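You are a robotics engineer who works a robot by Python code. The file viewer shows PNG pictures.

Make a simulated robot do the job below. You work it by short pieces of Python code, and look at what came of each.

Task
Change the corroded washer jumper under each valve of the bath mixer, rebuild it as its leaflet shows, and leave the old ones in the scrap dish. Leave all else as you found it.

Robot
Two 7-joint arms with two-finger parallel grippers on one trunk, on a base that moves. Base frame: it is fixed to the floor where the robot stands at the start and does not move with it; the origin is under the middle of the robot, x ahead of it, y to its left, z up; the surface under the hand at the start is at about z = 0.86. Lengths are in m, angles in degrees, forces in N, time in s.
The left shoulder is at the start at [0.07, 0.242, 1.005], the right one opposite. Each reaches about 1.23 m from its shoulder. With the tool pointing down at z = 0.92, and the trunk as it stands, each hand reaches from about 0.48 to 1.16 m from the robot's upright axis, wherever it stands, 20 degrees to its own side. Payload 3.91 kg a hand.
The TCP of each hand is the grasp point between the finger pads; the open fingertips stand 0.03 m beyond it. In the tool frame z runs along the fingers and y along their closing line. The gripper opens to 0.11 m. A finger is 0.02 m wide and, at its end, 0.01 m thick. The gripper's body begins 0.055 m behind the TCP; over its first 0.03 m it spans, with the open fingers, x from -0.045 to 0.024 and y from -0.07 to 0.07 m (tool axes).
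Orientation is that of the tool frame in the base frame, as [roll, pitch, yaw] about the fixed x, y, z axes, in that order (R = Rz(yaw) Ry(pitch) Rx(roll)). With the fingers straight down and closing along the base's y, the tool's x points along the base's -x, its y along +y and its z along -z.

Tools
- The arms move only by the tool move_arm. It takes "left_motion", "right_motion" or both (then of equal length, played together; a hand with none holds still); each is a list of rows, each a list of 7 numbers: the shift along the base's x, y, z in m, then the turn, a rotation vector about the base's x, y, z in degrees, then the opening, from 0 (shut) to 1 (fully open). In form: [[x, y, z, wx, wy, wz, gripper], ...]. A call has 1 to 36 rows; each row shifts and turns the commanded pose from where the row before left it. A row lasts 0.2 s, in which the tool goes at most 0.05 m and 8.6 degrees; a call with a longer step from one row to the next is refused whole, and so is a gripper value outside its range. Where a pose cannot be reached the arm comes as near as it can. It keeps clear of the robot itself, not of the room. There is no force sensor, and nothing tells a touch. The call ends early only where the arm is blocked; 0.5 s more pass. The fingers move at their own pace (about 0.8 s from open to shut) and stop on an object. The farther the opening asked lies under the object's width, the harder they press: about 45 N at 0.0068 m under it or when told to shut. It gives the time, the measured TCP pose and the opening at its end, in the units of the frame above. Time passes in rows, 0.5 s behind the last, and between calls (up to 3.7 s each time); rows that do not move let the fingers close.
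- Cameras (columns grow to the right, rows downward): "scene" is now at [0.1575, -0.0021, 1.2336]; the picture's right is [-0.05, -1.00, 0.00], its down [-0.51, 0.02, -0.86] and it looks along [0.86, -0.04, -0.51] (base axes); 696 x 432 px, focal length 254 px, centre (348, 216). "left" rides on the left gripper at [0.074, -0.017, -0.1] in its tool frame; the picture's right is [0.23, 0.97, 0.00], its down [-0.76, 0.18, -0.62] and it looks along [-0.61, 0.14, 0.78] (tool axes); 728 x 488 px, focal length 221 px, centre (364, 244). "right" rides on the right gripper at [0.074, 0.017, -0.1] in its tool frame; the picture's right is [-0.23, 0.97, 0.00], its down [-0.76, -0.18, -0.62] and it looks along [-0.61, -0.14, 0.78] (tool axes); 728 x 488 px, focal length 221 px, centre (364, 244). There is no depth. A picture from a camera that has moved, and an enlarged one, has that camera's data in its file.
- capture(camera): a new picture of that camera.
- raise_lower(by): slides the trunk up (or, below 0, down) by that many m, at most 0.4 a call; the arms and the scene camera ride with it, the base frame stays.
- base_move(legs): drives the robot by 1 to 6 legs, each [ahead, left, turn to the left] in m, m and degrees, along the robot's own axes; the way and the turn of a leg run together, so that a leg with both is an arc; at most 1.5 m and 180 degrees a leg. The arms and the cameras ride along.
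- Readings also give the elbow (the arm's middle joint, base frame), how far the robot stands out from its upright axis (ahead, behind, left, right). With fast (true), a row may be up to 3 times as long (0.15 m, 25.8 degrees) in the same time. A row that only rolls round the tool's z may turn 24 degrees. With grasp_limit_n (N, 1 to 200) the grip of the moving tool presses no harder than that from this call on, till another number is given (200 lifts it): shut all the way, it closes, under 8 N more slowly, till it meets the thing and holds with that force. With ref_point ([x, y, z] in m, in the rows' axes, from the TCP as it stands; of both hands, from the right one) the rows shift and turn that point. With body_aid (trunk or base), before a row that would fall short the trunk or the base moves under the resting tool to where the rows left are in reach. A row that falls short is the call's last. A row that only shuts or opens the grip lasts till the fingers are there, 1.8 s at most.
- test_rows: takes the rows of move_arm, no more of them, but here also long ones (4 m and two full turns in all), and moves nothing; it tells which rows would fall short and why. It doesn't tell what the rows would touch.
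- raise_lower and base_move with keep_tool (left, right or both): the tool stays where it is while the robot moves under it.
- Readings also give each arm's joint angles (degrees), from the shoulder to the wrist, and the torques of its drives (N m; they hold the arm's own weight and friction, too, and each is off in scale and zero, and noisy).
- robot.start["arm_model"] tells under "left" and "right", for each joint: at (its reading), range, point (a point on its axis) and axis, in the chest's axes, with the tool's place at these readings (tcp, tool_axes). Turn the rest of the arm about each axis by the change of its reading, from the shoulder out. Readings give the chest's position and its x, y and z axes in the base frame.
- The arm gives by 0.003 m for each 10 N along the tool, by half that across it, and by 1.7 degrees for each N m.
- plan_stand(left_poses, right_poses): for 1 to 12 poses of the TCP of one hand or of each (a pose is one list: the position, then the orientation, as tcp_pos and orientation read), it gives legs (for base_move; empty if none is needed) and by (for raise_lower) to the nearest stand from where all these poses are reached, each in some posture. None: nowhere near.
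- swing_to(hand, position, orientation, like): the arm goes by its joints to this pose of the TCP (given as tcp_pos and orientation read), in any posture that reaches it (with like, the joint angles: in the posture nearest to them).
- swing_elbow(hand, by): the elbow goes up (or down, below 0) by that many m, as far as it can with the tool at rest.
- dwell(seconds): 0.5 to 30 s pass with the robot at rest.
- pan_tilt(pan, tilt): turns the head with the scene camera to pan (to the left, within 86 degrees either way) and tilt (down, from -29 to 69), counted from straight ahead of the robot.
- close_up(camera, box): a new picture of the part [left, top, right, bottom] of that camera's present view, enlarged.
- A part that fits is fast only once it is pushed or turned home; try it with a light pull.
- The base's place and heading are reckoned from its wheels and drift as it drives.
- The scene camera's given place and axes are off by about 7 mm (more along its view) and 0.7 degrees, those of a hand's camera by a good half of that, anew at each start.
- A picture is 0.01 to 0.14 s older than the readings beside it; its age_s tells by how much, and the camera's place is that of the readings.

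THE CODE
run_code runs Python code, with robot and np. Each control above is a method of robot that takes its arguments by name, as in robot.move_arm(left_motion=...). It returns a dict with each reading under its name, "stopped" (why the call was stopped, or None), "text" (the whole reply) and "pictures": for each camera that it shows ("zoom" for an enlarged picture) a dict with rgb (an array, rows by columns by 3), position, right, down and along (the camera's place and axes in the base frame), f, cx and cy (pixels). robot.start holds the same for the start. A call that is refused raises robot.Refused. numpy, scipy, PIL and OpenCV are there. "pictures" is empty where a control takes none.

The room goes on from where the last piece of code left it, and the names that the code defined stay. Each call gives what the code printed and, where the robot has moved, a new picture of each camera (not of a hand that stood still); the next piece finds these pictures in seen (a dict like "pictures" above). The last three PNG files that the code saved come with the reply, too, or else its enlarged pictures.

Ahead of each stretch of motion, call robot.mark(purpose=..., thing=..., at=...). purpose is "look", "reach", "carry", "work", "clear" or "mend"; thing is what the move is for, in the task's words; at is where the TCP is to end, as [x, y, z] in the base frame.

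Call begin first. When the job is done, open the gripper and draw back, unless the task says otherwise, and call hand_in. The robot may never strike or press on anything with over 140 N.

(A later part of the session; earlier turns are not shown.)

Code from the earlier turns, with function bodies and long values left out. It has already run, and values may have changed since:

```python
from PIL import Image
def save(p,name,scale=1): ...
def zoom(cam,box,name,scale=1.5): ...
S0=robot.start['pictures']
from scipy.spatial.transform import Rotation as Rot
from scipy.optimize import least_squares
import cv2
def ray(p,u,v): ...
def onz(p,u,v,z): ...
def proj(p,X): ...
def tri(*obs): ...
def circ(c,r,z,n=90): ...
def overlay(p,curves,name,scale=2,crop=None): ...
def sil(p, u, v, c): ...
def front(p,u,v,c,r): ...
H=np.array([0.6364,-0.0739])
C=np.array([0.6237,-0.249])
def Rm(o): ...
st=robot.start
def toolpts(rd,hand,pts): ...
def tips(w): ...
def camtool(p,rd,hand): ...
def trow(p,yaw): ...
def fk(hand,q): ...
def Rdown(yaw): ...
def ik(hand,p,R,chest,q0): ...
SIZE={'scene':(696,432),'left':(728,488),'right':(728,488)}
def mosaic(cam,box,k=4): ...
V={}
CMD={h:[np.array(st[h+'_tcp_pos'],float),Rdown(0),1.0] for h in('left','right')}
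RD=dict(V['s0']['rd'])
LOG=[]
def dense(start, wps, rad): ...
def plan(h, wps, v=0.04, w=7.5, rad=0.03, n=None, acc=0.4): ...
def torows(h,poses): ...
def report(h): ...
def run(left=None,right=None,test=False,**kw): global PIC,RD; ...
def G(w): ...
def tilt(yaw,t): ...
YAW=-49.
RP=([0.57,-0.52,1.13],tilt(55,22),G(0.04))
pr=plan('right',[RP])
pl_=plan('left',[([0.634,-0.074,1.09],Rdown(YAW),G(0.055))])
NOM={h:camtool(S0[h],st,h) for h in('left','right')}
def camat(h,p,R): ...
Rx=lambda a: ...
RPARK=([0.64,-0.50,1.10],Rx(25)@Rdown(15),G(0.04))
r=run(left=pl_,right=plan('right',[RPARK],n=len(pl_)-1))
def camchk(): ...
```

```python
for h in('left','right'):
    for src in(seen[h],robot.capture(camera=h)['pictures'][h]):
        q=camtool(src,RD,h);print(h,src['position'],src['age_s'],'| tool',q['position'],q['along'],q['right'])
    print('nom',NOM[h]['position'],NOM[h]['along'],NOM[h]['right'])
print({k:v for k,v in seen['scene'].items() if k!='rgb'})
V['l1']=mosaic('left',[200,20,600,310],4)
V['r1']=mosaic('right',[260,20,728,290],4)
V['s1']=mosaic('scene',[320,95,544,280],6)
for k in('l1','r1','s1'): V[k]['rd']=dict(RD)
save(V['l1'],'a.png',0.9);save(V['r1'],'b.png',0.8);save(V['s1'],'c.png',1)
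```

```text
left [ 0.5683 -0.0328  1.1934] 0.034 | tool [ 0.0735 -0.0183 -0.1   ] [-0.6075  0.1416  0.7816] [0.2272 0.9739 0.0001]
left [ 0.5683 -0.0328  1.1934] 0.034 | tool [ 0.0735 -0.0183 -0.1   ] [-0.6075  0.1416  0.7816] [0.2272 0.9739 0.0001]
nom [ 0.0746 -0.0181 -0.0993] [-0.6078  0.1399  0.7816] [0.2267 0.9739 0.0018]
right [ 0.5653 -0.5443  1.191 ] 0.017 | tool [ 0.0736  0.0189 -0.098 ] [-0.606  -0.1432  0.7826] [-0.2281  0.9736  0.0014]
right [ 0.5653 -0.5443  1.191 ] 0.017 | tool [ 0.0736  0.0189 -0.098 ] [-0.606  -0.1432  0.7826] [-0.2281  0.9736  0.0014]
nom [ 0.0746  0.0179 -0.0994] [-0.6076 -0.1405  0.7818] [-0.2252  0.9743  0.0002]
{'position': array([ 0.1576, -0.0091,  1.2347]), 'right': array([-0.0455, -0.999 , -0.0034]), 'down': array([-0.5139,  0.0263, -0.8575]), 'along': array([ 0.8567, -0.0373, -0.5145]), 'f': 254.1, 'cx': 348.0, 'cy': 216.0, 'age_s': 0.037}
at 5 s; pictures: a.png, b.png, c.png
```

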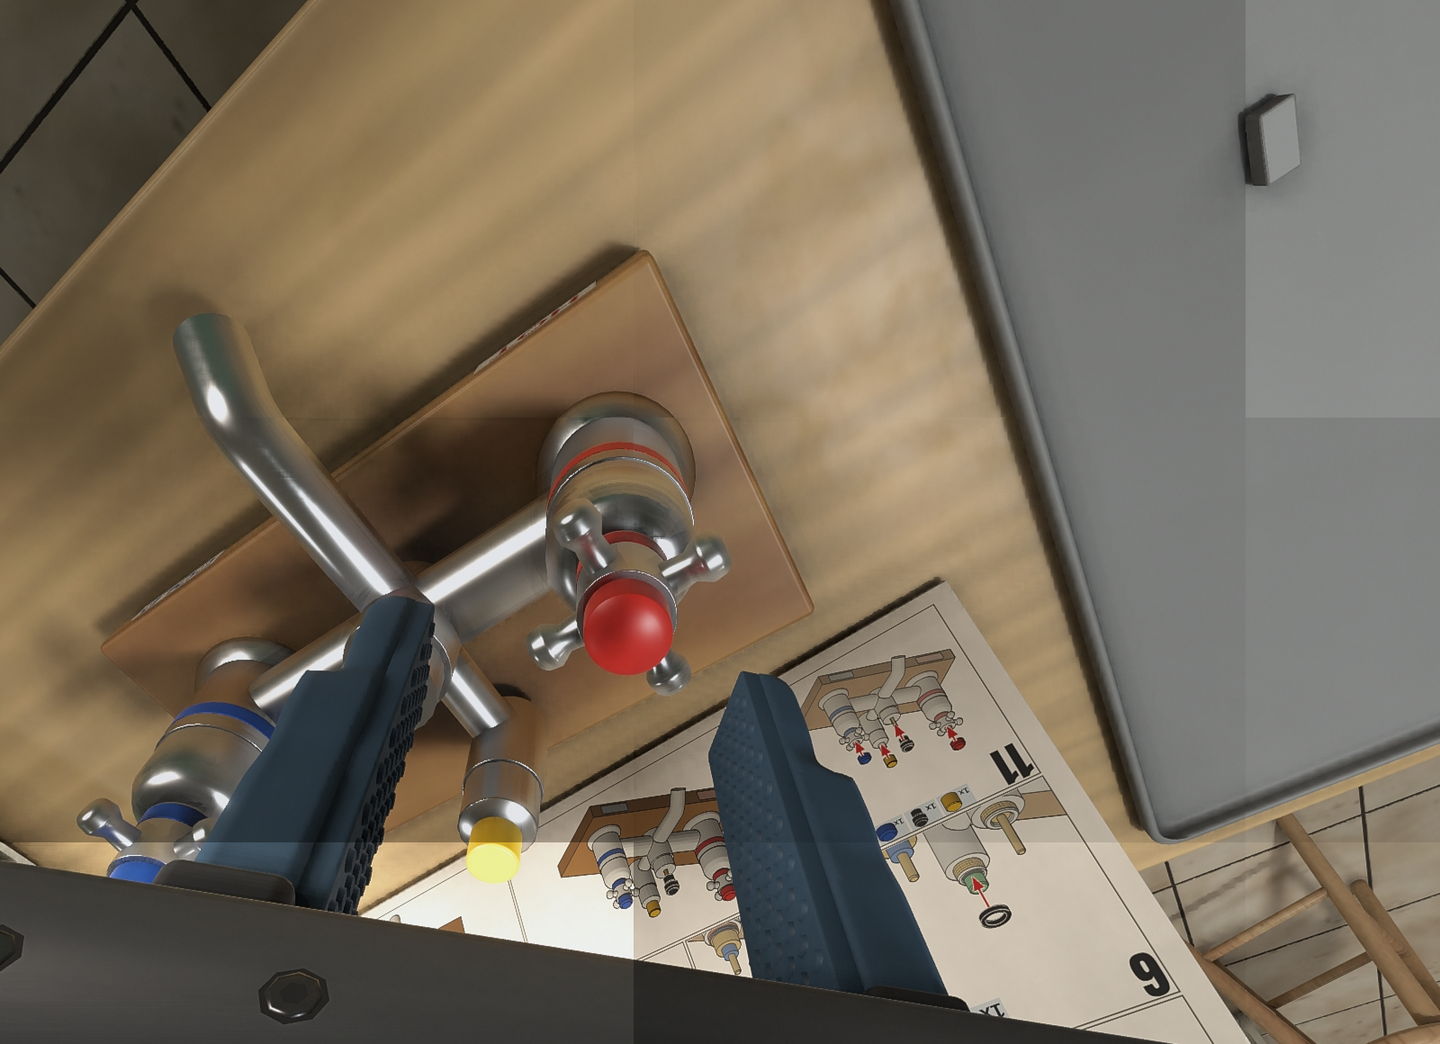

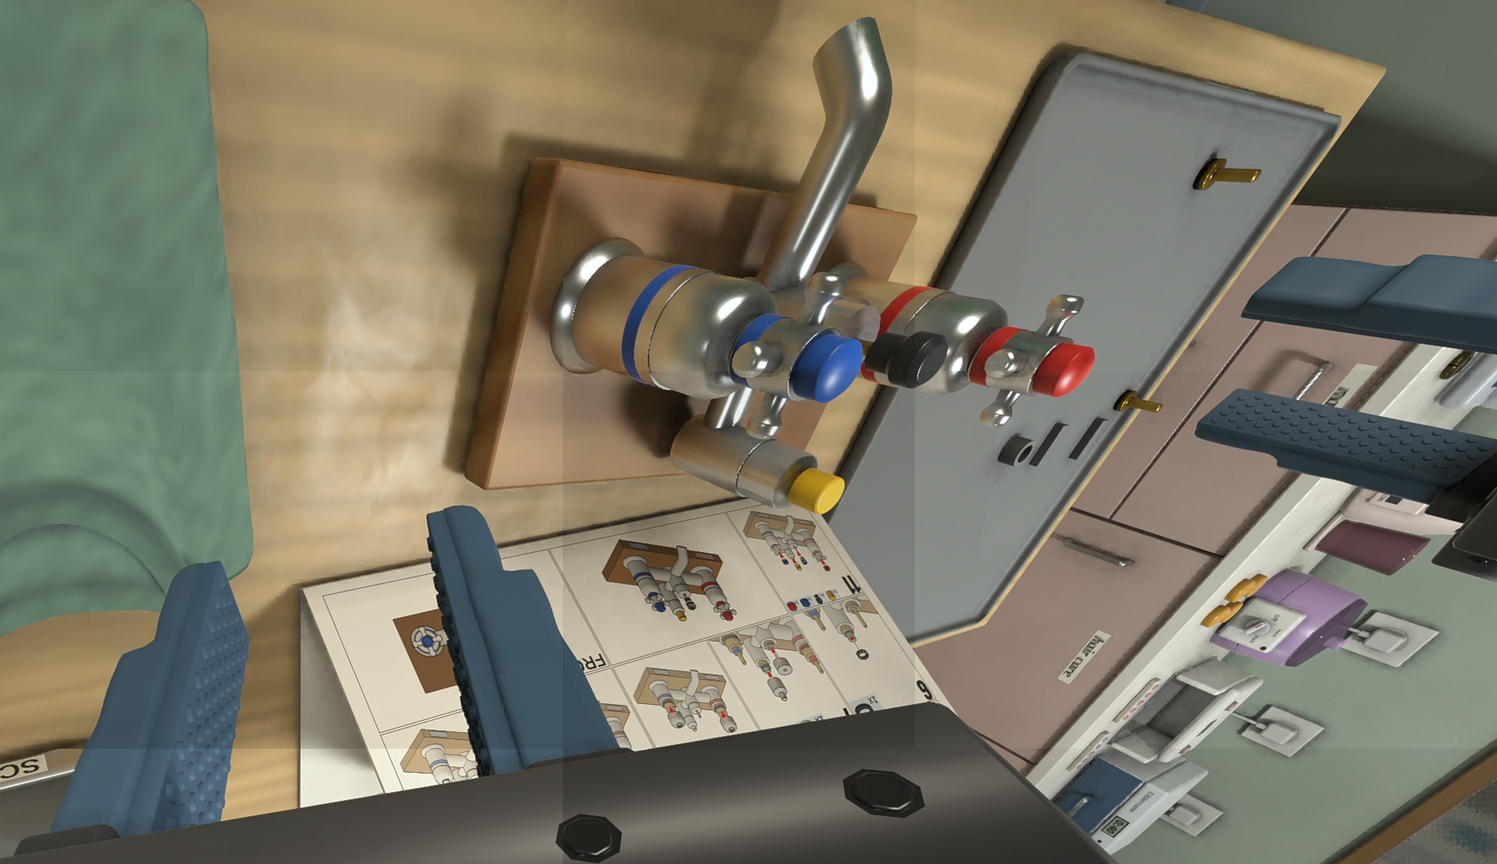

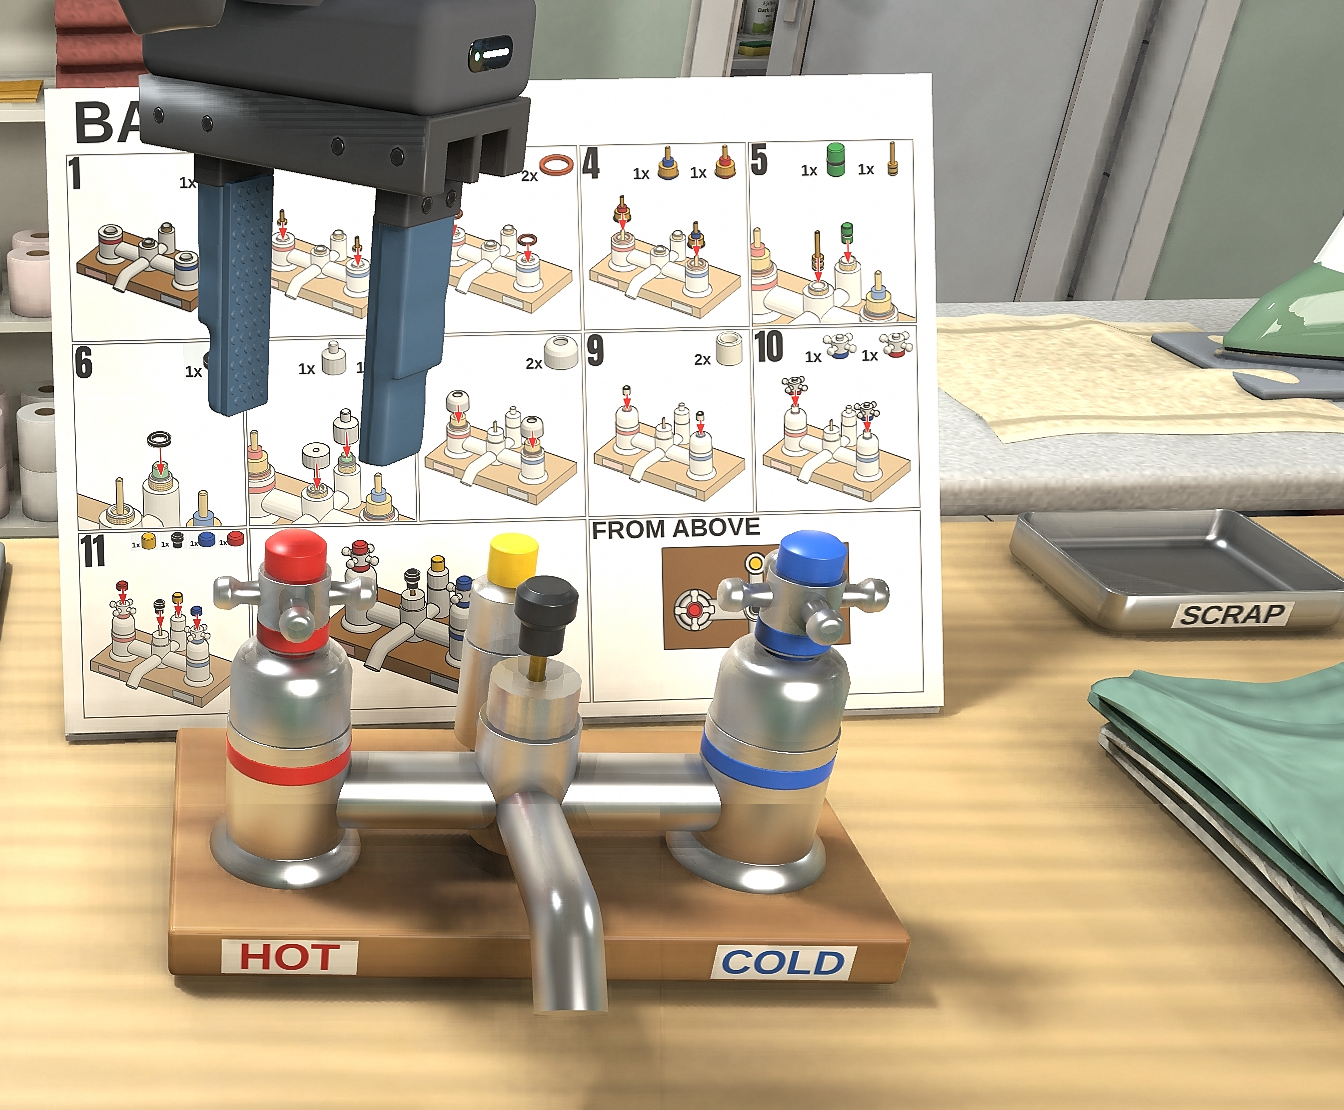

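```python
A,_=tri((V['s1'],84,717),(V['l1'],935/.9,604/.9));B,_2=tri((V['s1'],921,685),(V['r1'],323/.8,596/.8));Cc,_3=tri((V['s1'],78,532),(V['l1'],1040/.9,773/.9))
print(A,_,B,_2,Cc,_3)
ex=(B-A)/np.linalg.norm(B-A);ey=Cc-A;ey-=ex*(ey@ex);ey/=np.linalg.norm(ey)
LF=[A,ex,ey]
def rect(p,O,ex,ey,ext,res):
    xs=np.arange(ext[0],ext[1],res);ys=np.arange(ext[3],ext[2],-res)
    X=O+xs[None,:,None]*ex+ys[:,None,None]*ey
    uv=(proj(p,X)-0.5).astype(np.float32)
    return cv2.remap(p['rgb'],uv[...,0],uv[...,1],cv2.INTER_LINEAR)
ext=[-0.02,0.43,-0.02,0.2];res=0.0004
RC={k:rect(V[k],*LF,ext,res) for k in V}
Image.fromarray(np.vstack([np.hstack([RC['s0'],RC['s1']]),np.hstack([RC['l0'],RC['l1']]),np.hstack([RC['r0'],RC['r1']])])).resize((1500,1100)).save('a.png')
```

```text
[0.7716 0.0035 0.8721] [0.0, 0.0] [ 0.7634 -0.3936  0.8769] [0.0056, 0.0056] [0.8147 0.0033 0.9466] [0.0006, 0.0006]
at 5 s; pictures: a.png
```

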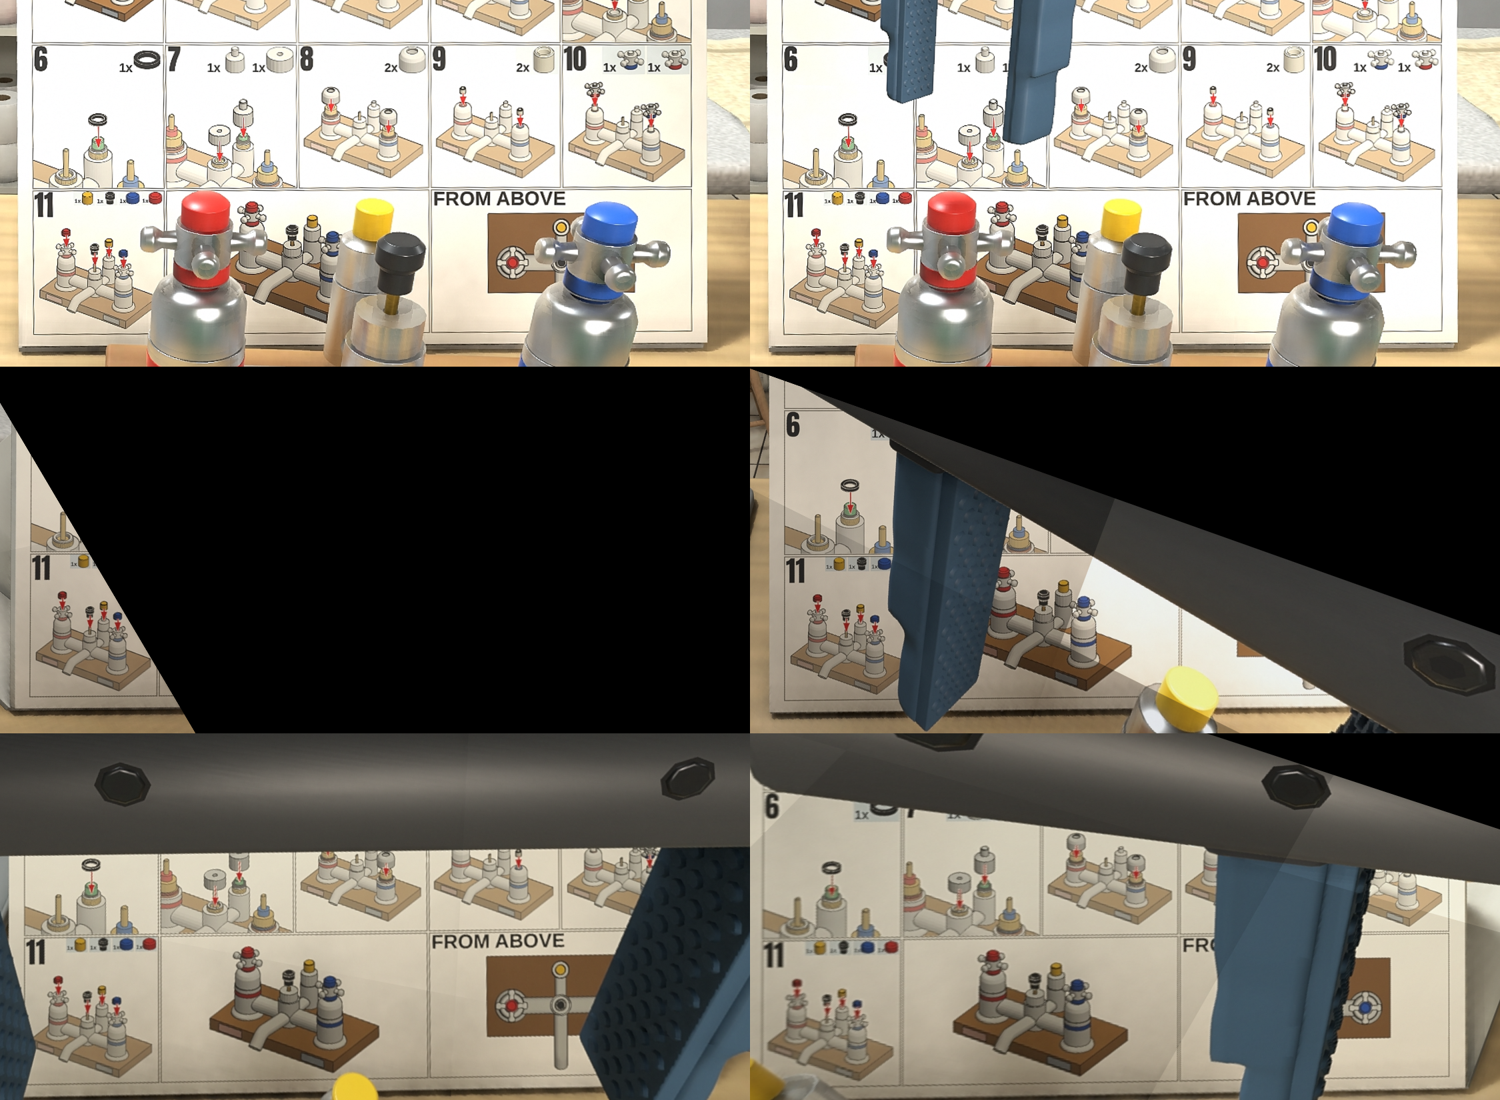

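```python
OBS=[]  # (view, point name, u, v, sigma px)
def gray(a): return cv2.GaussianBlur(cv2.cvtColor(a,cv2.COLOR_RGB2GRAY).astype(np.float32),(0,0),1.0)
def match(T,I,x,y,hw=22,sr=45):
    t=T[y-hw:y+hw+1,x-hw:x+hw+1];x0,y0=max(x-hw-sr,0),max(y-hw-sr,0)
    s=I[y0:y+hw+sr+1,x0:x+hw+sr+1]
    if t.shape!=(2*hw+1,2*hw+1) or min(s.shape)<2*hw+3: return None
    m=cv2.matchTemplate(s,t,cv2.TM_CCOEFF_NORMED);_,mx,_,(i,j)=cv2.minMaxLoc(m)
    if i in(0,m.shape[1]-1) or j in(0,m.shape[0]-1): return None
    di=0.5*(m[j,i-1]-m[j,i+1])/(m[j,i-1]-2*mx+m[j,i+1]+1e-9);dj=0.5*(m[j-1,i]-m[j+1,i])/(m[j-1,i]-2*mx+m[j+1,i]+1e-9)
    return x0+i+hw+di,y0+j+hw+dj,mx
GR={k:gray(RC[k]) for k in RC}
FEAT=[]
for ref in('s0','r0'):
    for x,y in cv2.goodFeaturesToTrack(GR[ref],90,0.03,30,blockSize=9)[:,0].astype(int):
        X=LF[0]+(ext[0]+x*res)*ex+(ext[3]-y*res)*ey;got=[]
        for k in V:
            m=match(GR[ref],GR[k],x,y)
            if m and m[2]>0.88:
                Y=LF[0]+(ext[0]+m[0]*res)*ex+(ext[3]-m[1]*res)*ey;got.append((k,*proj(V[k],Y)))
        if len({g[0][0] for g in got})>=2:
            nm='lf%d'%len(FEAT);FEAT.append((nm,ref,x,y))
            OBS+=[(k,nm,u,v,1.0) for k,u,v in got]
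from collections import Counter
print(len(FEAT),Counter(o[0] for o in OBS))
def sheet(items,name,hw=25,sc=5,cols=6):
    tiles=[]
    for it in items:
        k,nm,u,v=it[:4];p=V[k] if isinstance(k,str) else k
        M=np.array([[sc,0,hw*sc-sc*(u-0.5)-0.5],[0,sc,hw*sc-sc*(v-0.5)-0.5]],float)
        t=cv2.warpAffine(p['rgb'],M,(2*hw*sc,2*hw*sc),flags=cv2.INTER_CUBIC)
        t=np.clip((t/255.)**0.7*255,0,255).astype(np.uint8);c=hw*sc
        for i in range(-hw//5*5,hw+1,5):
            if i: cv2.circle(t,(c+i*sc,c),1,(255,255,0),-1);cv2.circle(t,(c,c+i*sc),1,(255,255,0),-1)
        cv2.circle(t,(c,c),2,(255,0,255),-1)
        cv2.putText(t,'%s %s'%(k if isinstance(k,str) else '',nm),(3,14),0,0.5,(0,255,0),1);t[-1]=0;t[:,-1]=0;tiles.append(t)
    while len(tiles)%cols: tiles.append(tiles[0]*0)
    Image.fromarray(np.vstack([np.hstack(tiles[i:i+cols]) for i in range(0,len(tiles),cols)])).save(name)
# finger corner names: hand, side(y sign), x sign
FC=[('l0','L-+',660/.6,428/.6),('l0','L--',662/.6,493/.6),('l0','L++',1066/.6,516/.6),('l0','L+-',1038/.6,568/.6),
('l1','L-+',433/.9,603/.9),('l1','L++',744/.9,672/.9),('l1','L+-',709/.9,755/.9),
('r0','R-+',308/.6,497/.6),('r0','R--',338/.6,547/.6),('r0','R++',724/.6,403/.6),('r0','R+-',723/.6,471/.6),
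('r1','R-+',220/.8,562/.8),('r1','R--',249/.8,628/.8),('r1','R++',428/.8,515/.8),
('r1','L++',1196/.8,429/.8),('r1','L+-',1232/.8,389/.8),
('s1','L++',229,416),('s1','L+-',267,403),('s1','L-+',359,461),
('s0','L++',125/.4,324/.4),('s0','L+-',161/.4,316/.4),('s0','L-+',297/.4,320/.4),('s0','R-+',1062/.4,208/.4),('s0','R--',1055/.4,202/.4)]
sheet(FC,'a.png')
```

```text
114 Counter({'s0': 100, 'r0': 96, 's1': 95, 'r1': 80, 'l1': 65, 'l0': 29})
at 5 s; pictures: a.png
```

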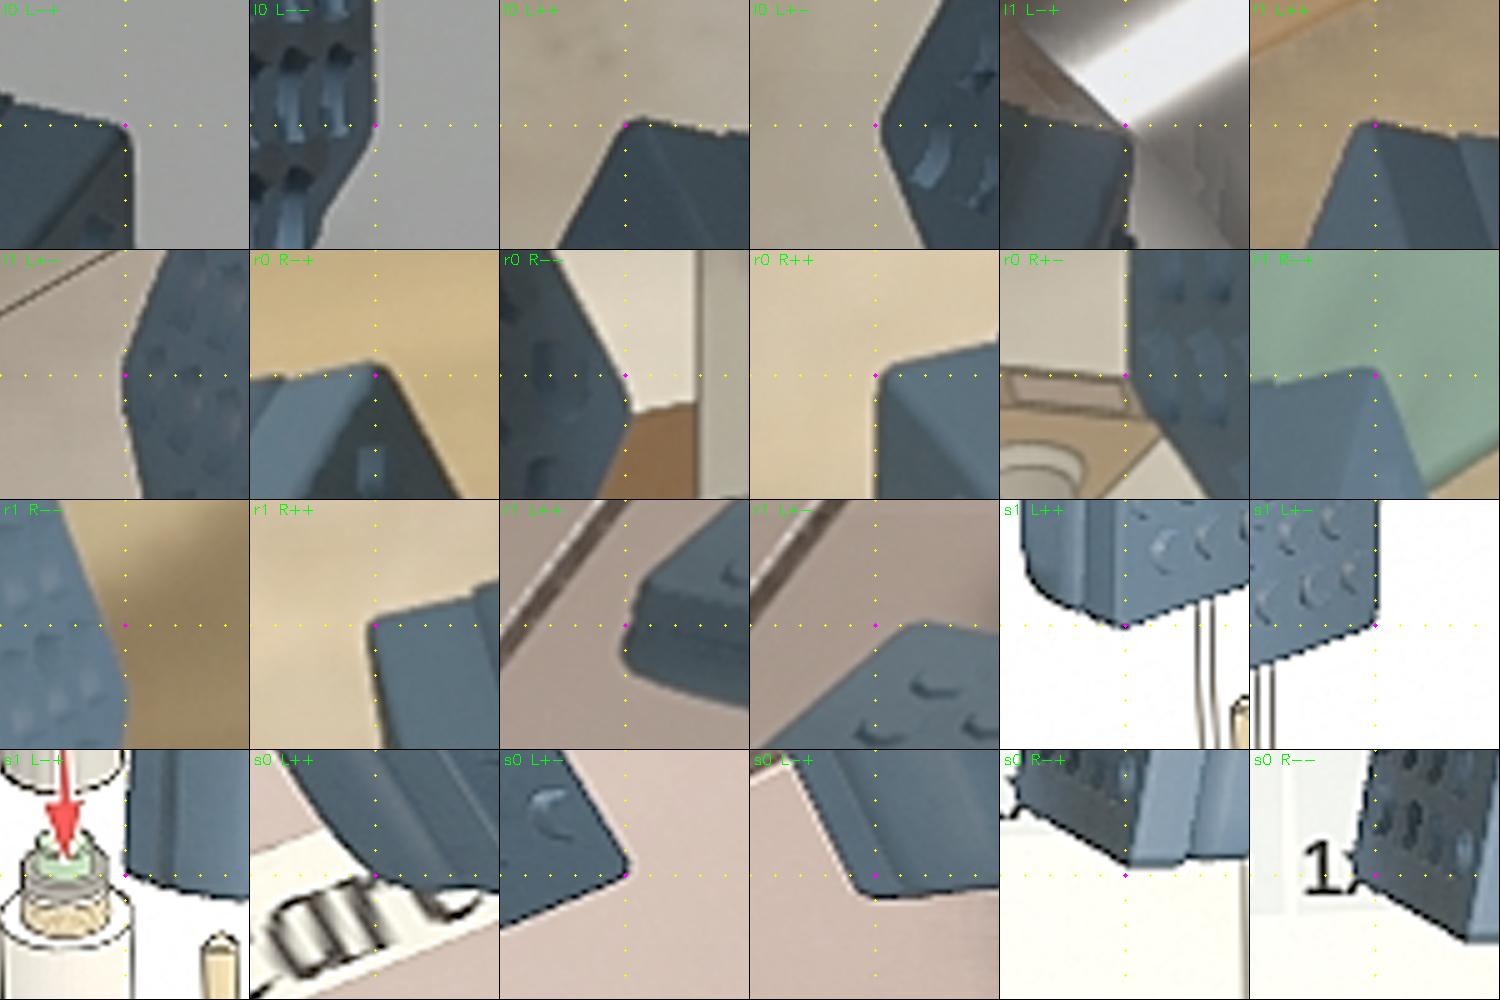

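```python
corr=[(1.6,.3),(.4,2.6),(.8,-1.8),(.8,1.4),(2,1.4),(-3.2,-1.2),(-1,1.6),(1.6,-3),(2,6),(.4,-1),(.6,1),(.4,-2),(1.2,13.4),(-1.8,-.8),(3.2,-8),(6.4,-1),(-1.6,.2),(.6,0),(-.2,.2),None,(1.6,-1),(-2.4,4.8),(1,-1.8),(-4.6,1)]
FOBS=[]
for i,(f_,c) in enumerate(zip(FC,corr)):
    if c is None: continue
    nm={14:'L+-',15:'L++'}.get(i,f_[1]); FOBS.append((f_[0],nm,f_[2]+c[0],f_[3]+c[1],1.0))
def axes(p):
    M=np.stack([p['right'],p['down'],p['along']],1).astype(float);U,_,Wt=np.linalg.svd(M);return U@Wt
def mk(pos,r,a):
    r=np.array(r)/np.linalg.norm(r);a=np.array(a)-r*(r@a);a/=np.linalg.norm(a);return np.array(pos),np.stack([r,np.cross(a,r),a],1)
MOUNT={'left':mk([0.074,-0.0178,-0.0997],[0.2268,0.9739,0.0005],[-0.6076,0.1408,0.7816]),'right':mk([0.074,0.0178,-0.0997],[-0.2268,0.9739,0.0005],[-0.6076,-0.1408,0.7816])}
def toolpose(p,h):
    Rc=axes(p);R=Rc@MOUNT[h][1].T;return np.array(p['position'])-R@MOUNT[h][0],R
CAL={c:np.zeros(6) for c in SIZE};FG=np.array([0.01,0.0005,0.03,0.0]);VN={}
def applyc(p,c,n=None):
    Rc=axes(p);pos=np.array(p['position'],float)
    if n is not None: pos=pos+n[:3];Rc=Rot.from_rotvec(n[3:]).as_matrix()@Rc
    R2=Rc@Rot.from_rotvec(c[3:]).as_matrix();q=dict(p)
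    q.update(position=pos+Rc@c[:3],right=R2[:,0],down=R2[:,1],along=R2[:,2]);return q
def cal(p,cam=None): return applyc(p,CAL[cam or p['cam']])
def fpt(nm,w,fg): return np.array([(1 if nm[2]=='+' else -1)*fg[0]+fg[3],(1 if nm[1]=='+' else -1)*(w/2+fg[1]),fg[2]])
def BA(verbose=True):
    global FG
    from scipy.sparse import lil_matrix
    vs=sorted({o[0] for o in OBS+FOBS});cnt=Counter(o[1] for o in OBS);names=sorted(n for n in cnt if cnt[n]>=2);ob=[o for o in OBS if cnt[o[1]]>=2]
    ni={n:i for i,n in enumerate(names)};cams=list(SIZE)
    X0=np.array([tri(*[(cal(V[o[0]]),o[2],o[3]) for o in ob if o[1]==n])[0] for n in names])
    byv={k:[o for o in ob if o[0]==k] for k in vs}
    arr={k:(np.array([ni[o[1]] for o in byv[k]],int),np.array([o[2:5] for o in byv[k]]).reshape(-1,3)) for k in vs}
    n0=22+6*len(vs)
    def un(x): return {c:x[6*i:6*i+6] for i,c in enumerate(cams)},x[18:22],{k:x[22+6*i:28+6*i] for i,k in enumerate(vs)},x[n0:].reshape(-1,3)
    def resid(x,det=False):
        c,fg,vn,X=un(x);out=[];P={k:applyc(V[k],c[V[k]['cam']],vn[k]) for k in vs};info={}
        for k in vs:
            i,a=arr[k]
            if len(i): e=(proj(P[k],X[i])-a[:,:2])/a[:,2:];out.append(e.ravel());info[k]=e
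        fe=[]
        for k,nm,u,v,s in FOBS:
            h='left' if nm[0]=='L' else 'right';hk=h[0]+k[1:]
            t,R=toolpose(applyc(V[hk],np.zeros(6),vn.get(hk)),h)
            fe.append((proj(P[k],t+R@fpt(nm,V[hk]['rd'][h+'_grip_width'],fg))-[u,v])/s)
        out.append(np.ravel(fe))
        for cm in cams: out.append(c[cm]/(np.r_[[.007]*3,[.012]*3] if cm=='scene' else np.r_[[.005]*3,[.007]*3]))
        out.append((fg-[0.01,0.0005,0.03,0])/[0.0005,0.0007,0.001,0.0003])
        for k in vs: out.append(vn[k]/np.r_[[.0004]*3,[.0007]*3])
        return (info,fe) if det else np.concatenate(out)
    x0=np.r_[np.concatenate([CAL[c] for c in cams]),FG,np.zeros(6*len(vs)),X0.ravel()]
    s=least_squares(resid,x0,loss='soft_l1',f_scale=1.5,x_scale=1e-3,max_nfev=40)
    c,FG,vn,X=un(s.x);CAL.update(c);VN.update(vn);info,fe=resid(s.x,True)
    cov=np.linalg.inv(s.jac.T@s.jac);sd=np.sqrt(np.diag(cov))
    if verbose:
        for i,cm in enumerate(cams): print(cm,'mm',np.round(c[cm][:3]*1e3,2),'deg',np.round(np.degrees(c[cm][3:]),2),'sd',np.round(sd[6*i:6*i+3]*1e3,2),np.round(np.degrees(sd[6*i+3:6*i+6]),2))
        print('finger',FG,sd[18:22])
        for k in info: print(k,len(info[k]),'med',np.round(np.median(np.abs(info[k])),2),'max',np.round(np.abs(info[k]).max(),1),'noise mm',np.round(vn[k][:3]*1e3,2),np.round(np.degrees(vn[k][3:]),2))
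        print([(o[0],o[1],np.round(e,1).tolist()) for o,e in zip(FOBS,fe)])
    return dict(zip(names,X))
PT=BA()
def cv(k): return applyc(V[k],CAL[V[k]['cam']],VN.get(k))
print(tri((cv('s1'),296,544),(cv('l1'),628/.9,633/.9),(cv('r0'),648/.6,366/.6),(cv('r1'),1076/.8,371/.8)))
```

```text
scene mm [-0.32 -6.58 -2.33] deg [-0.54 -0.07  0.29] sd [0.87 1.42 1.06] [0.11 0.07 0.06]
left mm [ 3.6   1.45 -0.42] deg [ 0.52 -0.27  0.06] sd [0.29 0.99 0.94] [0.12 0.07 0.05]
right mm [-1.3   5.24  2.19] deg [-0.11  0.11  0.34] sd [0.31 0.96 0.96] [0.11 0.07 0.06]
finger [0.0096 0.0008 0.0295 0.0017] [0.0001 0.0001 0.001  0.0008]
l0 29 med 0.36 max 69.0 noise mm [-0.49 -0.2  -0.33] [ 0.02  0.02 -0.05]
l1 65 med 0.57 max 48.0 noise mm [-2.04 -0.34  0.96] [-0.02  0.01  0.01]
r0 96 med 0.19 max 48.0 noise mm [-0.32  0.19  0.18] [-0.03  0.03 -0.01]
r1 80 med 0.25 max 66.9 noise mm [-0.04  1.81 -0.07] [ 0.11 -0.01  0.  ]
s0 100 med 0.17 max 33.6 noise mm [-0.14 -0.11 -0.01] [ 0.   -0.01  0.01]
s1 95 med 0.2 max 45.8 noise mm [0.15 0.11 0.03] [-0.    0.01 -0.01]
[('l0', 'L-+', [0.0, 1.1]), ('l0', 'L--', [-0.0, 0.6]), ('l0', 'L++', [0.1, -0.4]), ('l0', 'L+-', [0.1, -0.7]), ('l1', 'L-+', [-0.8, 1.6]), ('l1', 'L++', [-0.0, -0.3]), ('l1', 'L+-', [0.2, -1.2]), ('r0', 'R-+', [0.4, 0.2]), ('r0', 'R--', [-0.1, 0.5]), ('r0', 'R++', [-0.0, -0.4]), ('r0', 'R+-', [0.0, -0.2]), ('r1', 'R-+', [0.5, -0.0]), ('r1', 'R--', [-0.3, 1.1]), ('r1', 'R++', [-0.3, -0.1]), ('r1', 'L+-', [-1.2, -0.1]), ('r1', 'L++', [0.1, 0.2]), ('s1', 'L++', [-0.4, 0.1]), ('s1', 'L+-', [-0.8, -0.7]), ('s1', 'L-+', [-0.8, 0.0]), ('s0', 'L+-', [0.8, -0.0]), ('s0', 'L-+', [-1.3, 0.3]), ('s0', 'R-+', [0.9, 1.3]), ('s0', 'R--', [0.8, -0.4])]
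(array([ 0.6433, -0.0744,  1.0172]), [0.0001, 0.0006, 0.0006, 0.0002])
at 5 s; pictures: none, as the robot has not moved
```

```python
def prune(th=3):
    global OBS
    n=len(OBS)
    for nm in {o[1] for o in OBS if o[1].startswith('lf')}:
        while True:
            ob=[o for o in OBS if o[1]==nm]
            if len(ob)<2: break
            X=tri(*[(cv(o[0]),o[2],o[3]) for o in ob])[0];e=[np.linalg.norm(proj(cv(o[0]),X)-o[2:4]) for o in ob]
            if max(e)<th: break
            OBS.remove(ob[int(np.argmax(e))])
    # leaflet points must be on one plane
    P={}
    for nm in {o[1] for o in OBS if o[1].startswith('lf')}:
        ob=[o for o in OBS if o[1]==nm]
        if len({o[0][0] for o in ob})<2: OBS=[o for o in OBS if o[1]!=nm];continue
        P[nm]=tri(*[(cv(o[0]),o[2],o[3]) for o in ob])[0]
    X=np.array(list(P.values()));w=np.ones(len(X),bool)
    for _ in range(5):
        m=X[w].mean(0);nn=np.linalg.svd(X[w]-m)[2][2];d=(X-m)@nn;w=np.abs(d)<max(0.002,2*np.std(d[w]))
    bad={k for k,b in zip(P,w) if not b};OBS=[o for o in OBS if o[1] not in bad];print(n,len(OBS),'plane rms',np.std(d[w]),nn)
prune()
PT=BA()
MP={'J1':[('l0',679/.6,207/.6),('s0',423/.4,524/.4),('r1',1259/.8,175/.8)],
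'J2':[('l0',857/.6,550/.6),('s0',391/.4,424/.4),('r1',1161/.8,407/.8)],
'yel':[('s0',978.5/.4,350/.4),('s1',515,545),('l1',493/.9,862/.9),('r0',486/.6,484/.6),('r1',829/.8,494/.8)],
'blk':[('s0',994/.4,369/.4),('s1',547,589),('r0',460/.6,384/.6),('r1',931/.8,360/.8)],
'barA':[('s0',664/.4,468/.4),('l0',353/.6,331/.6),('l1',1263/.9,104/.9),('r0',945/.6,266/.6)],
'barB':[('s0',668/.4,459/.4),('l0',364/.6,368/.6),('l1',1267/.9,184/.9),('r0',938/.6,299/.6)],
'ring':[('s0',553/.4,421/.4),('r0',1149/.6,362/.6),('r1',1022/.8,453/.8)]}
items=[(k,n,u,v) for n in MP for k,u,v in MP[n]]
sheet(items,'a.png',hw=40,sc=3,cols=6)
```

```text
465 385 plane rms 0.00021928044443150256 [-0.8621  0.0047  0.5067]
scene mm [-1.13 -5.27 -0.98] deg [-0.38 -0.02  0.39] sd [0.76 1.23 0.85] [0.1  0.07 0.05]
left mm [2.73 1.84 0.69] deg [ 0.31 -0.09  0.02] sd [0.21 0.68 0.77] [0.11 0.06 0.04]
right mm [-0.78  5.45  3.34] deg [-0.39  0.06  0.34] sd [0.19 0.67 0.79] [0.1  0.06 0.05]
finger [0.0097 0.0009 0.03   0.0001] [0.0001 0.0001 0.0009 0.0003]
l0 15 med 0.08 max 0.3 noise mm [-0.27 -0.11 -0.07] [ 0.01  0.02 -0.02]
l1 41 med 0.07 max 0.3 noise mm [-0.16  0.32  0.13] [-0.   -0.01  0.  ]
r0 85 med 0.07 max 0.3 noise mm [ 0.31 -0.09 -0.27] [ 0.01  0.   -0.03]
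r1 70 med 0.07 max 0.3 noise mm [ 0.12 -0.09  0.19] [-0.   -0.02  0.01]
s0 89 med 0.06 max 0.3 noise mm [-0.05  0.06 -0.02] [-0. -0. -0.]
s1 85 med 0.05 max 0.4 noise mm [ 0.05 -0.06  0.03] [0.01 0.   0.  ]
[('l0', 'L-+', [0.2, 0.6]), ('l0', 'L--', [-0.0, 0.3]), ('l0', 'L++', [0.0, -0.2]), ('l0', 'L+-', [-0.4, -0.7]), ('l1', 'L-+', [-0.4, 1.3]), ('l1', 'L++', [0.4, -0.2]), ('l1', 'L+-', [0.3, -1.2]), ('r0', 'R-+', [0.2, 0.0]), ('r0', 'R--', [0.0, 0.2]), ('r0', 'R++', [0.3, -0.6]), ('r0', 'R+-', [0.2, -0.3]), ('r1', 'R-+', [0.1, -0.1]), ('r1', 'R--', [-0.5, 1.0]), ('r1', 'R++', [-0.2, -0.3]), ('r1', 'L+-', [-0.9, -0.2]), ('r1', 'L++', [0.7, 0.1]), ('s1', 'L++', [0.6, 0.3]), ('s1', 'L+-', [0.0, -0.4]), ('s1', 'L-+', [0.0, -0.4]), ('s0', 'L+-', [0.6, 0.2]), ('s0', 'L-+', [-0.7, -0.1]), ('s0', 'R-+', [0.2, 0.9]), ('s0', 'R--', [0.0, -0.6])]
at 5 s; pictures: a.png
```

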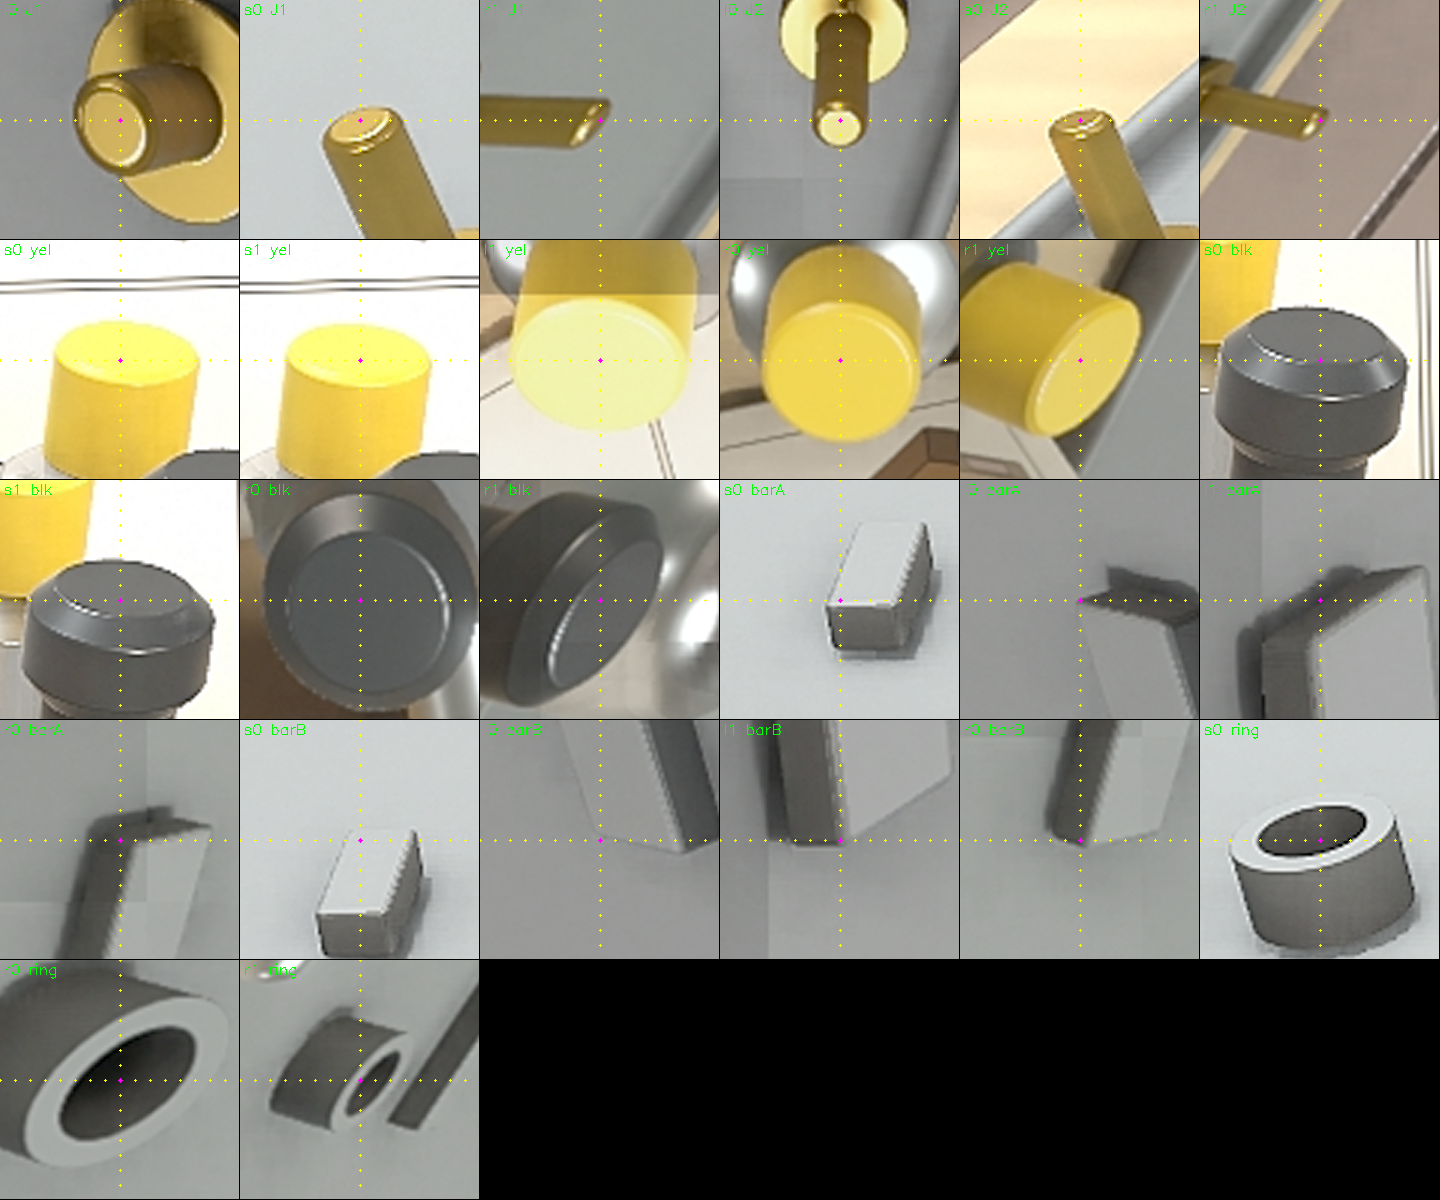

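```python
OBS=[(o[0],o[1],o[2],o[3],0.25) for o in OBS if o[1].startswith('lf')]
def addp(nm,src,offs,s=1.0):
    for (k,u,v),(a,b) in zip(MP[src],offs): OBS.append((k,nm,u+a,v+b,s))
addp('J1','J1',[(-3,2.3),(.3,1.3),(-2.7,1)],.7);addp('J2','J2',[(-.3,2.3),(-1,.3),(-1.3,.7)],.7)
addp('yel','yel',[(2.7,-2.7),(-.3,-2),(0,2),(.3,4.7),(2.3,2.3)]);addp('blk','blk',[(-1.3,-8),(1.3,-3.7),(2.3,3.3),(1.7,3)],.7)
addp('bNR','barA',[(17.7,1.7),(.3,.3),(-2,14.3),(4.7,.7)]);addp('bNL','barA',[(-4.7,1.3),(30.3,9),(35.3,-11.3),(30.3,-4.3)])
addp('bFR','barB',[(18,-3.3),(.3,-1.7),(1,1),(2.3,2.7)]);addp('bFL','barB',[(-3.7,-3.7),(28,4.3),(37.7,-21.7),(26.7,-3)])
addp('ring','ring',[(-2.7,-3),(2.3,1),(4.3,1)],.7)
PT=BA()
for n in PT:
    if not n.startswith('lf'): print(n,PT[n])
print(tri((cv('s1'),296,544),(cv('l1'),628/.9,633/.9),(cv('r0'),648/.6,366/.6),(cv('r1'),1076/.8,371/.8)))
print(tri((cv('s1'),812,545),(cv('r0'),284/.6,424/.6),(cv('r1'),838/.8,370/.8)))
print('boardFL',tri((cv('s1'),168,933),(cv('l1'),648/.9,252/.9),(cv('r0'),681/.6,192/.6),(cv('r1'),917/.8,215/.8)))
print('boardFR',tri((cv('s1'),910,942),(cv('l1'),102/.9,650/.9),(cv('r0'),251/.6,272/.6),(cv('r1'),558/.8,158/.8)))
print('boardFRbot',tri((cv('s1'),905,982),(cv('r1'),531/.8,158/.8)))
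print('tool now',toolpose(cv('l1') if 0 else V['l1'],'left')[0],RD['left_tcp_pos'])
```

```text
scene mm [-1.5  -5.54 -1.01] deg [-0.39 -0.    0.4 ] sd [0.64 1.07 0.83] [0.08 0.06 0.05]
left mm [2.66 2.   0.41] deg [ 0.3  -0.07  0.02] sd [0.17 0.65 0.76] [0.07 0.05 0.04]
right mm [-0.79  5.76  3.08] deg [-0.34  0.06  0.34] sd [0.17 0.65 0.77] [0.08 0.05 0.04]
finger [0.0097 0.0009 0.0297 0.0001] [0.0001 0.0001 0.0009 0.0003]
l0 21 med 0.25 max 1.0 noise mm [-0.32 -0.21 -0.07] [ 0.02  0.01 -0.02]
l1 46 med 0.23 max 1.0 noise mm [-0.32  0.4   0.12] [-0.  0.  0.]
r0 92 med 0.18 max 1.7 noise mm [ 0.5   0.09 -0.39] [ 0.01  0.01 -0.06]
r1 75 med 0.23 max 1.2 noise mm [ 0.19 -0.25  0.29] [ 0.   -0.03  0.02]
s0 98 med 0.23 max 1.3 noise mm [-0.09  0.07 -0.02] [-0.01 -0.   -0.  ]
s1 87 med 0.2 max 1.4 noise mm [ 0.1  -0.06  0.03] [0.01 0.01 0.  ]
[('l0', 'L-+', [0.3, 0.6]), ('l0', 'L--', [0.0, 0.3]), ('l0', 'L++', [0.1, -0.2]), ('l0', 'L+-', [-0.3, -0.7]), ('l1', 'L-+', [-0.3, 1.3]), ('l1', 'L++', [0.6, -0.2]), ('l1', 'L+-', [0.4, -1.2]), ('r0', 'R-+', [0.2, 0.0]), ('r0', 'R--', [0.0, 0.3]), ('r0', 'R++', [0.2, -0.7]), ('r0', 'R+-', [0.2, -0.3]), ('r1', 'R-+', [0.1, -0.1]), ('r1', 'R--', [-0.6, 1.0]), ('r1', 'R++', [-0.2, -0.3]), ('r1', 'L+-', [-1.1, -0.4]), ('r1', 'L++', [0.6, -0.1]), ('s1', 'L++', [0.9, 0.2]), ('s1', 'L+-', [0.3, -0.5]), ('s1', 'L-+', [0.5, -0.4]), ('s0', 'L+-', [0.3, 0.2]), ('s0', 'L-+', [-0.5, -0.2]), ('s0', 'R-+', [0.2, 0.9]), ('s0', 'R--', [-0.0, -0.7])]
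J1 [0.5741 0.3312 0.8961]
J2 [0.7451 0.4534 0.8958]
bFL [0.6979 0.1527 0.8729]
bFR [0.6978 0.1436 0.8727]
bNL [0.6782 0.1535 0.8727]
bNR [0.6778 0.1443 0.8727]
blk [ 0.6399 -0.164   1.    ]
ring [0.7732 0.2956 0.8791]
yel [ 0.7035 -0.1689  0.9875]
(array([ 0.6464, -0.0746,  1.0159]), [0.0001, 0.0003, 0.0004, 0.0001])
(array([ 0.6329, -0.2527,  1.0154]), [0.0006, 0.0004, 0.0005])
boardFL (array([ 0.5964, -0.0263,  0.8845]), [0.0005, 0.0005, 0.0005, 0.0005])
boardFR (array([ 0.5757, -0.2931,  0.8841]), [0.0002, 0.0012, 0.0007, 0.0011])
boardFRbot (array([ 0.5747, -0.2948,  0.8667]), [0.0005, 0.0005])
tool now [ 0.6303 -0.0764  1.0934] [0.6303, -0.0758, 1.0931]
at 5 s; pictures: none, as the robot has not moved
```

```python
def sample(img,uv):
    uv=(uv-0.5).astype(np.float32);return cv2.remap(img,uv[...,0],uv[...,1],cv2.INTER_LINEAR,borderMode=cv2.BORDER_REPLICATE)
def chroma(p,col):
    a=p['rgb'].astype(np.float32)+8;s=a.sum(2)
    if col=='red': return (a[...,0]-a[...,1])/s
    if col=='blue': return (a[...,2]-a[...,0])/s
    if col=='gold': return (a[...,0]-a[...,2])/s
    return np.log(s)*0.4
def edgepts(p,img,c,r,z,a0,a1,sign,sr=6,n=40,th=0.015):
    # arc angles relative to the direction towards the camera; sign: + if value rises outward (image normal)
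    d=np.array(p['position'])[:2]-np.array(c[:2]);b=np.arctan2(d[1],d[0]);t=b+np.radians(np.linspace(a0,a1,n))
    P=lambda t:np.stack([c[0]+r*np.cos(t),c[1]+r*np.sin(t),np.full(len(t),z)],1)
    uv=proj(p,P(t));tg=proj(p,P(t+0.01))-uv;nn=np.stack([tg[:,1],-tg[:,0]],1);nn/=np.linalg.norm(nn,axis=1)[:,None]
    nn*=np.sign(np.sum(nn*(uv-proj(p,[c[0],c[1],z])),1))[:,None]
    s=np.arange(-sr,sr+.01,0.25);pr=sample(img,uv[:,None]+s[None,:,None]*nn[:,None])
    g=np.gradient(cv2.GaussianBlur(pr,(0,0),sigmaX=3,sigmaY=0.01),axis=1)*4;g=g*sign if sign else np.abs(g)
    i=g.argmax(1);ok=(g.max(1)>th)&(i>1)&(i<len(s)-2)
    return (uv+s[i][:,None]*nn)[ok]
def circres(p,uv,c,r,z):
    K=proj(p,circ(c,r,z,361));d=uv[:,None]-K[None,:-1];i=np.linalg.norm(d,axis=2).argmin(1)
    tg=K[i+1]-K[i];tg/=np.linalg.norm(tg,axis=1)[:,None];e=uv-K[i];return e[:,0]*tg[:,1]-e[:,1]*tg[:,0]
def fitstack(c,circles,specs,iters=3,sr=7,fixz=(),fixr=(),fixc=False,pr=True):
    # circles: {name:[r,z]}, specs: (view, img, name, a0,a1,sign)
    c=np.array(c[:2],float);nm=list(circles);x=np.r_[c,np.ravel([circles[n] for n in nm])];x00=x.copy()
    w=np.r_[[1e5 if fixc else 30]*2,np.ravel([[1e5 if n in fixr else 100,1e5 if n in fixz else 30] for n in nm])]
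    for it in range(iters):
        E=[edgepts(p,img,x[:2],*x[2+2*nm.index(n):4+2*nm.index(n)],a0,a1,sg,sr=max(sr/(it+1),2.5)) for p,img,n,a0,a1,sg in specs]
        def f(y): return np.concatenate([circres(s[0],e,y[:2],*y[2+2*nm.index(s[2]):4+2*nm.index(s[2])]) for s,e in zip(specs,E) if len(e)]+[(y-x00)*w])
        s_=least_squares(f,x,loss='cauchy',f_scale=0.7,x_scale=1e-3,diff_step=None);x=s_.x
    out={n:x[2+2*i:4+2*i] for i,n in enumerate(nm)}
    if pr: print('axis',np.round(x[:2],5),{n:np.round(v,4).tolist() for n,v in out.items()},'n',[len(e) for e in E],'med px',round(float(np.median(np.abs(s_.fun))),2))
    return x[:2],out
def show(views,c,circles,name,zc=None,half=0.045,size=480,extra=(),cols=3):
    tiles=[]
    for p in views:
        zz=zc if zc is not None else np.mean([v[1] for v in circles.values()])
        X=np.array([c[0],c[1],zz]);u=proj(p,X);dist=(X-p['position'])@p['along'];s=size/(2*half*p['f']/dist)
        M=np.array([[s,0,size/2-s*(u[0]-0.5)-0.5],[0,s,size/2-s*(u[1]-0.5)-0.5]]);t=cv2.warpAffine(p['rgb'],M,(size,size),flags=cv2.INTER_CUBIC)
        t=np.clip((t/255.)**0.8*255,0,255).astype(np.uint8)
        cs=[circ(c,r,z,48) for r,z in circles.values()]+list(extra)
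        for i,K in enumerate(cs):
            for q in np.atleast_2d((proj(p,K)-u)*s+size/2): cv2.circle(t,(int(q[0]*8-4),int(q[1]*8-4)),8,[(0,255,0),(255,0,255),(0,255,255),(255,255,0)][i%4],-1,cv2.LINE_AA,3)
        tiles.append(t)
    while len(tiles)%cols and len(tiles)>cols: tiles.append(tiles[0]*0)
    Image.fromarray(np.vstack([np.hstack(tiles[i:i+cols]) for i in range(0,len(tiles),cols)])).save(name)
AX={}
for side,c0,col,vs in[('hot',[0.6464,-0.0746],'red',['s0','s1','l1','r0','r1']),('cold',[0.6329,-0.2527],'blue',['s0','s1','l1','r0','r1'])]:
    sp=[]
    for k in vs:
        p=cv(k);im=chroma(p,col)
        sp+=[(p,im,'bandT',-65,65,1),(p,im,'bandB',-65,65,-1),(p,im,'capB',-70,70,-1),(p,im,'capT',100,260,-1),(p,im,'colB',-70,70,-1)]
    c,o=fitstack(c0,dict(bandT=[.0228,.9365],bandB=[.0228,.929],capB=[.0108,1.004],capT=[.0108,1.0135],colB=[.0128,.978]),sp,iters=4,sr=8)
    AX[side]=c;show([cv(k) for k in vs],c,o,'a.png' if side=='hot' else 'b.png',half=0.06)
print(np.linalg.norm(AX['hot']-AX['cold']),np.degrees(np.arctan2(*(AX['hot']-AX['cold']))))
```

```text
axis [ 0.647  -0.0746] {'bandT': [0.0232, 0.9372], 'bandB': [0.0234, 0.9295], 'capB': [0.0105, 1.005], 'capT': [0.0106, 1.0166], 'colB': [0.0129, 0.9792]} n [40, 40, 40, 40, 40, 40, 40, 40, 40, 40, 40, 40, 40, 40, 28, 40, 40, 40, 40, 25, 26, 31, 38, 40, 40] med px 0.27
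axis [ 0.633  -0.2535] {'bandT': [0.0232, 0.9372], 'bandB': [0.0232, 0.9294], 'capB': [0.0122, 1.0057], 'capT': [0.0103, 1.0169], 'colB': [0.0125, 0.9789]} n [40, 40, 37, 40, 40, 40, 40, 38, 40, 40, 27, 27, 22, 0, 26, 40, 40, 40, 40, 30, 40, 40, 36, 40, 37] med px 0.25
0.1794552407782056 4.472925795410012
at 5 s; pictures: a.png, b.png
```

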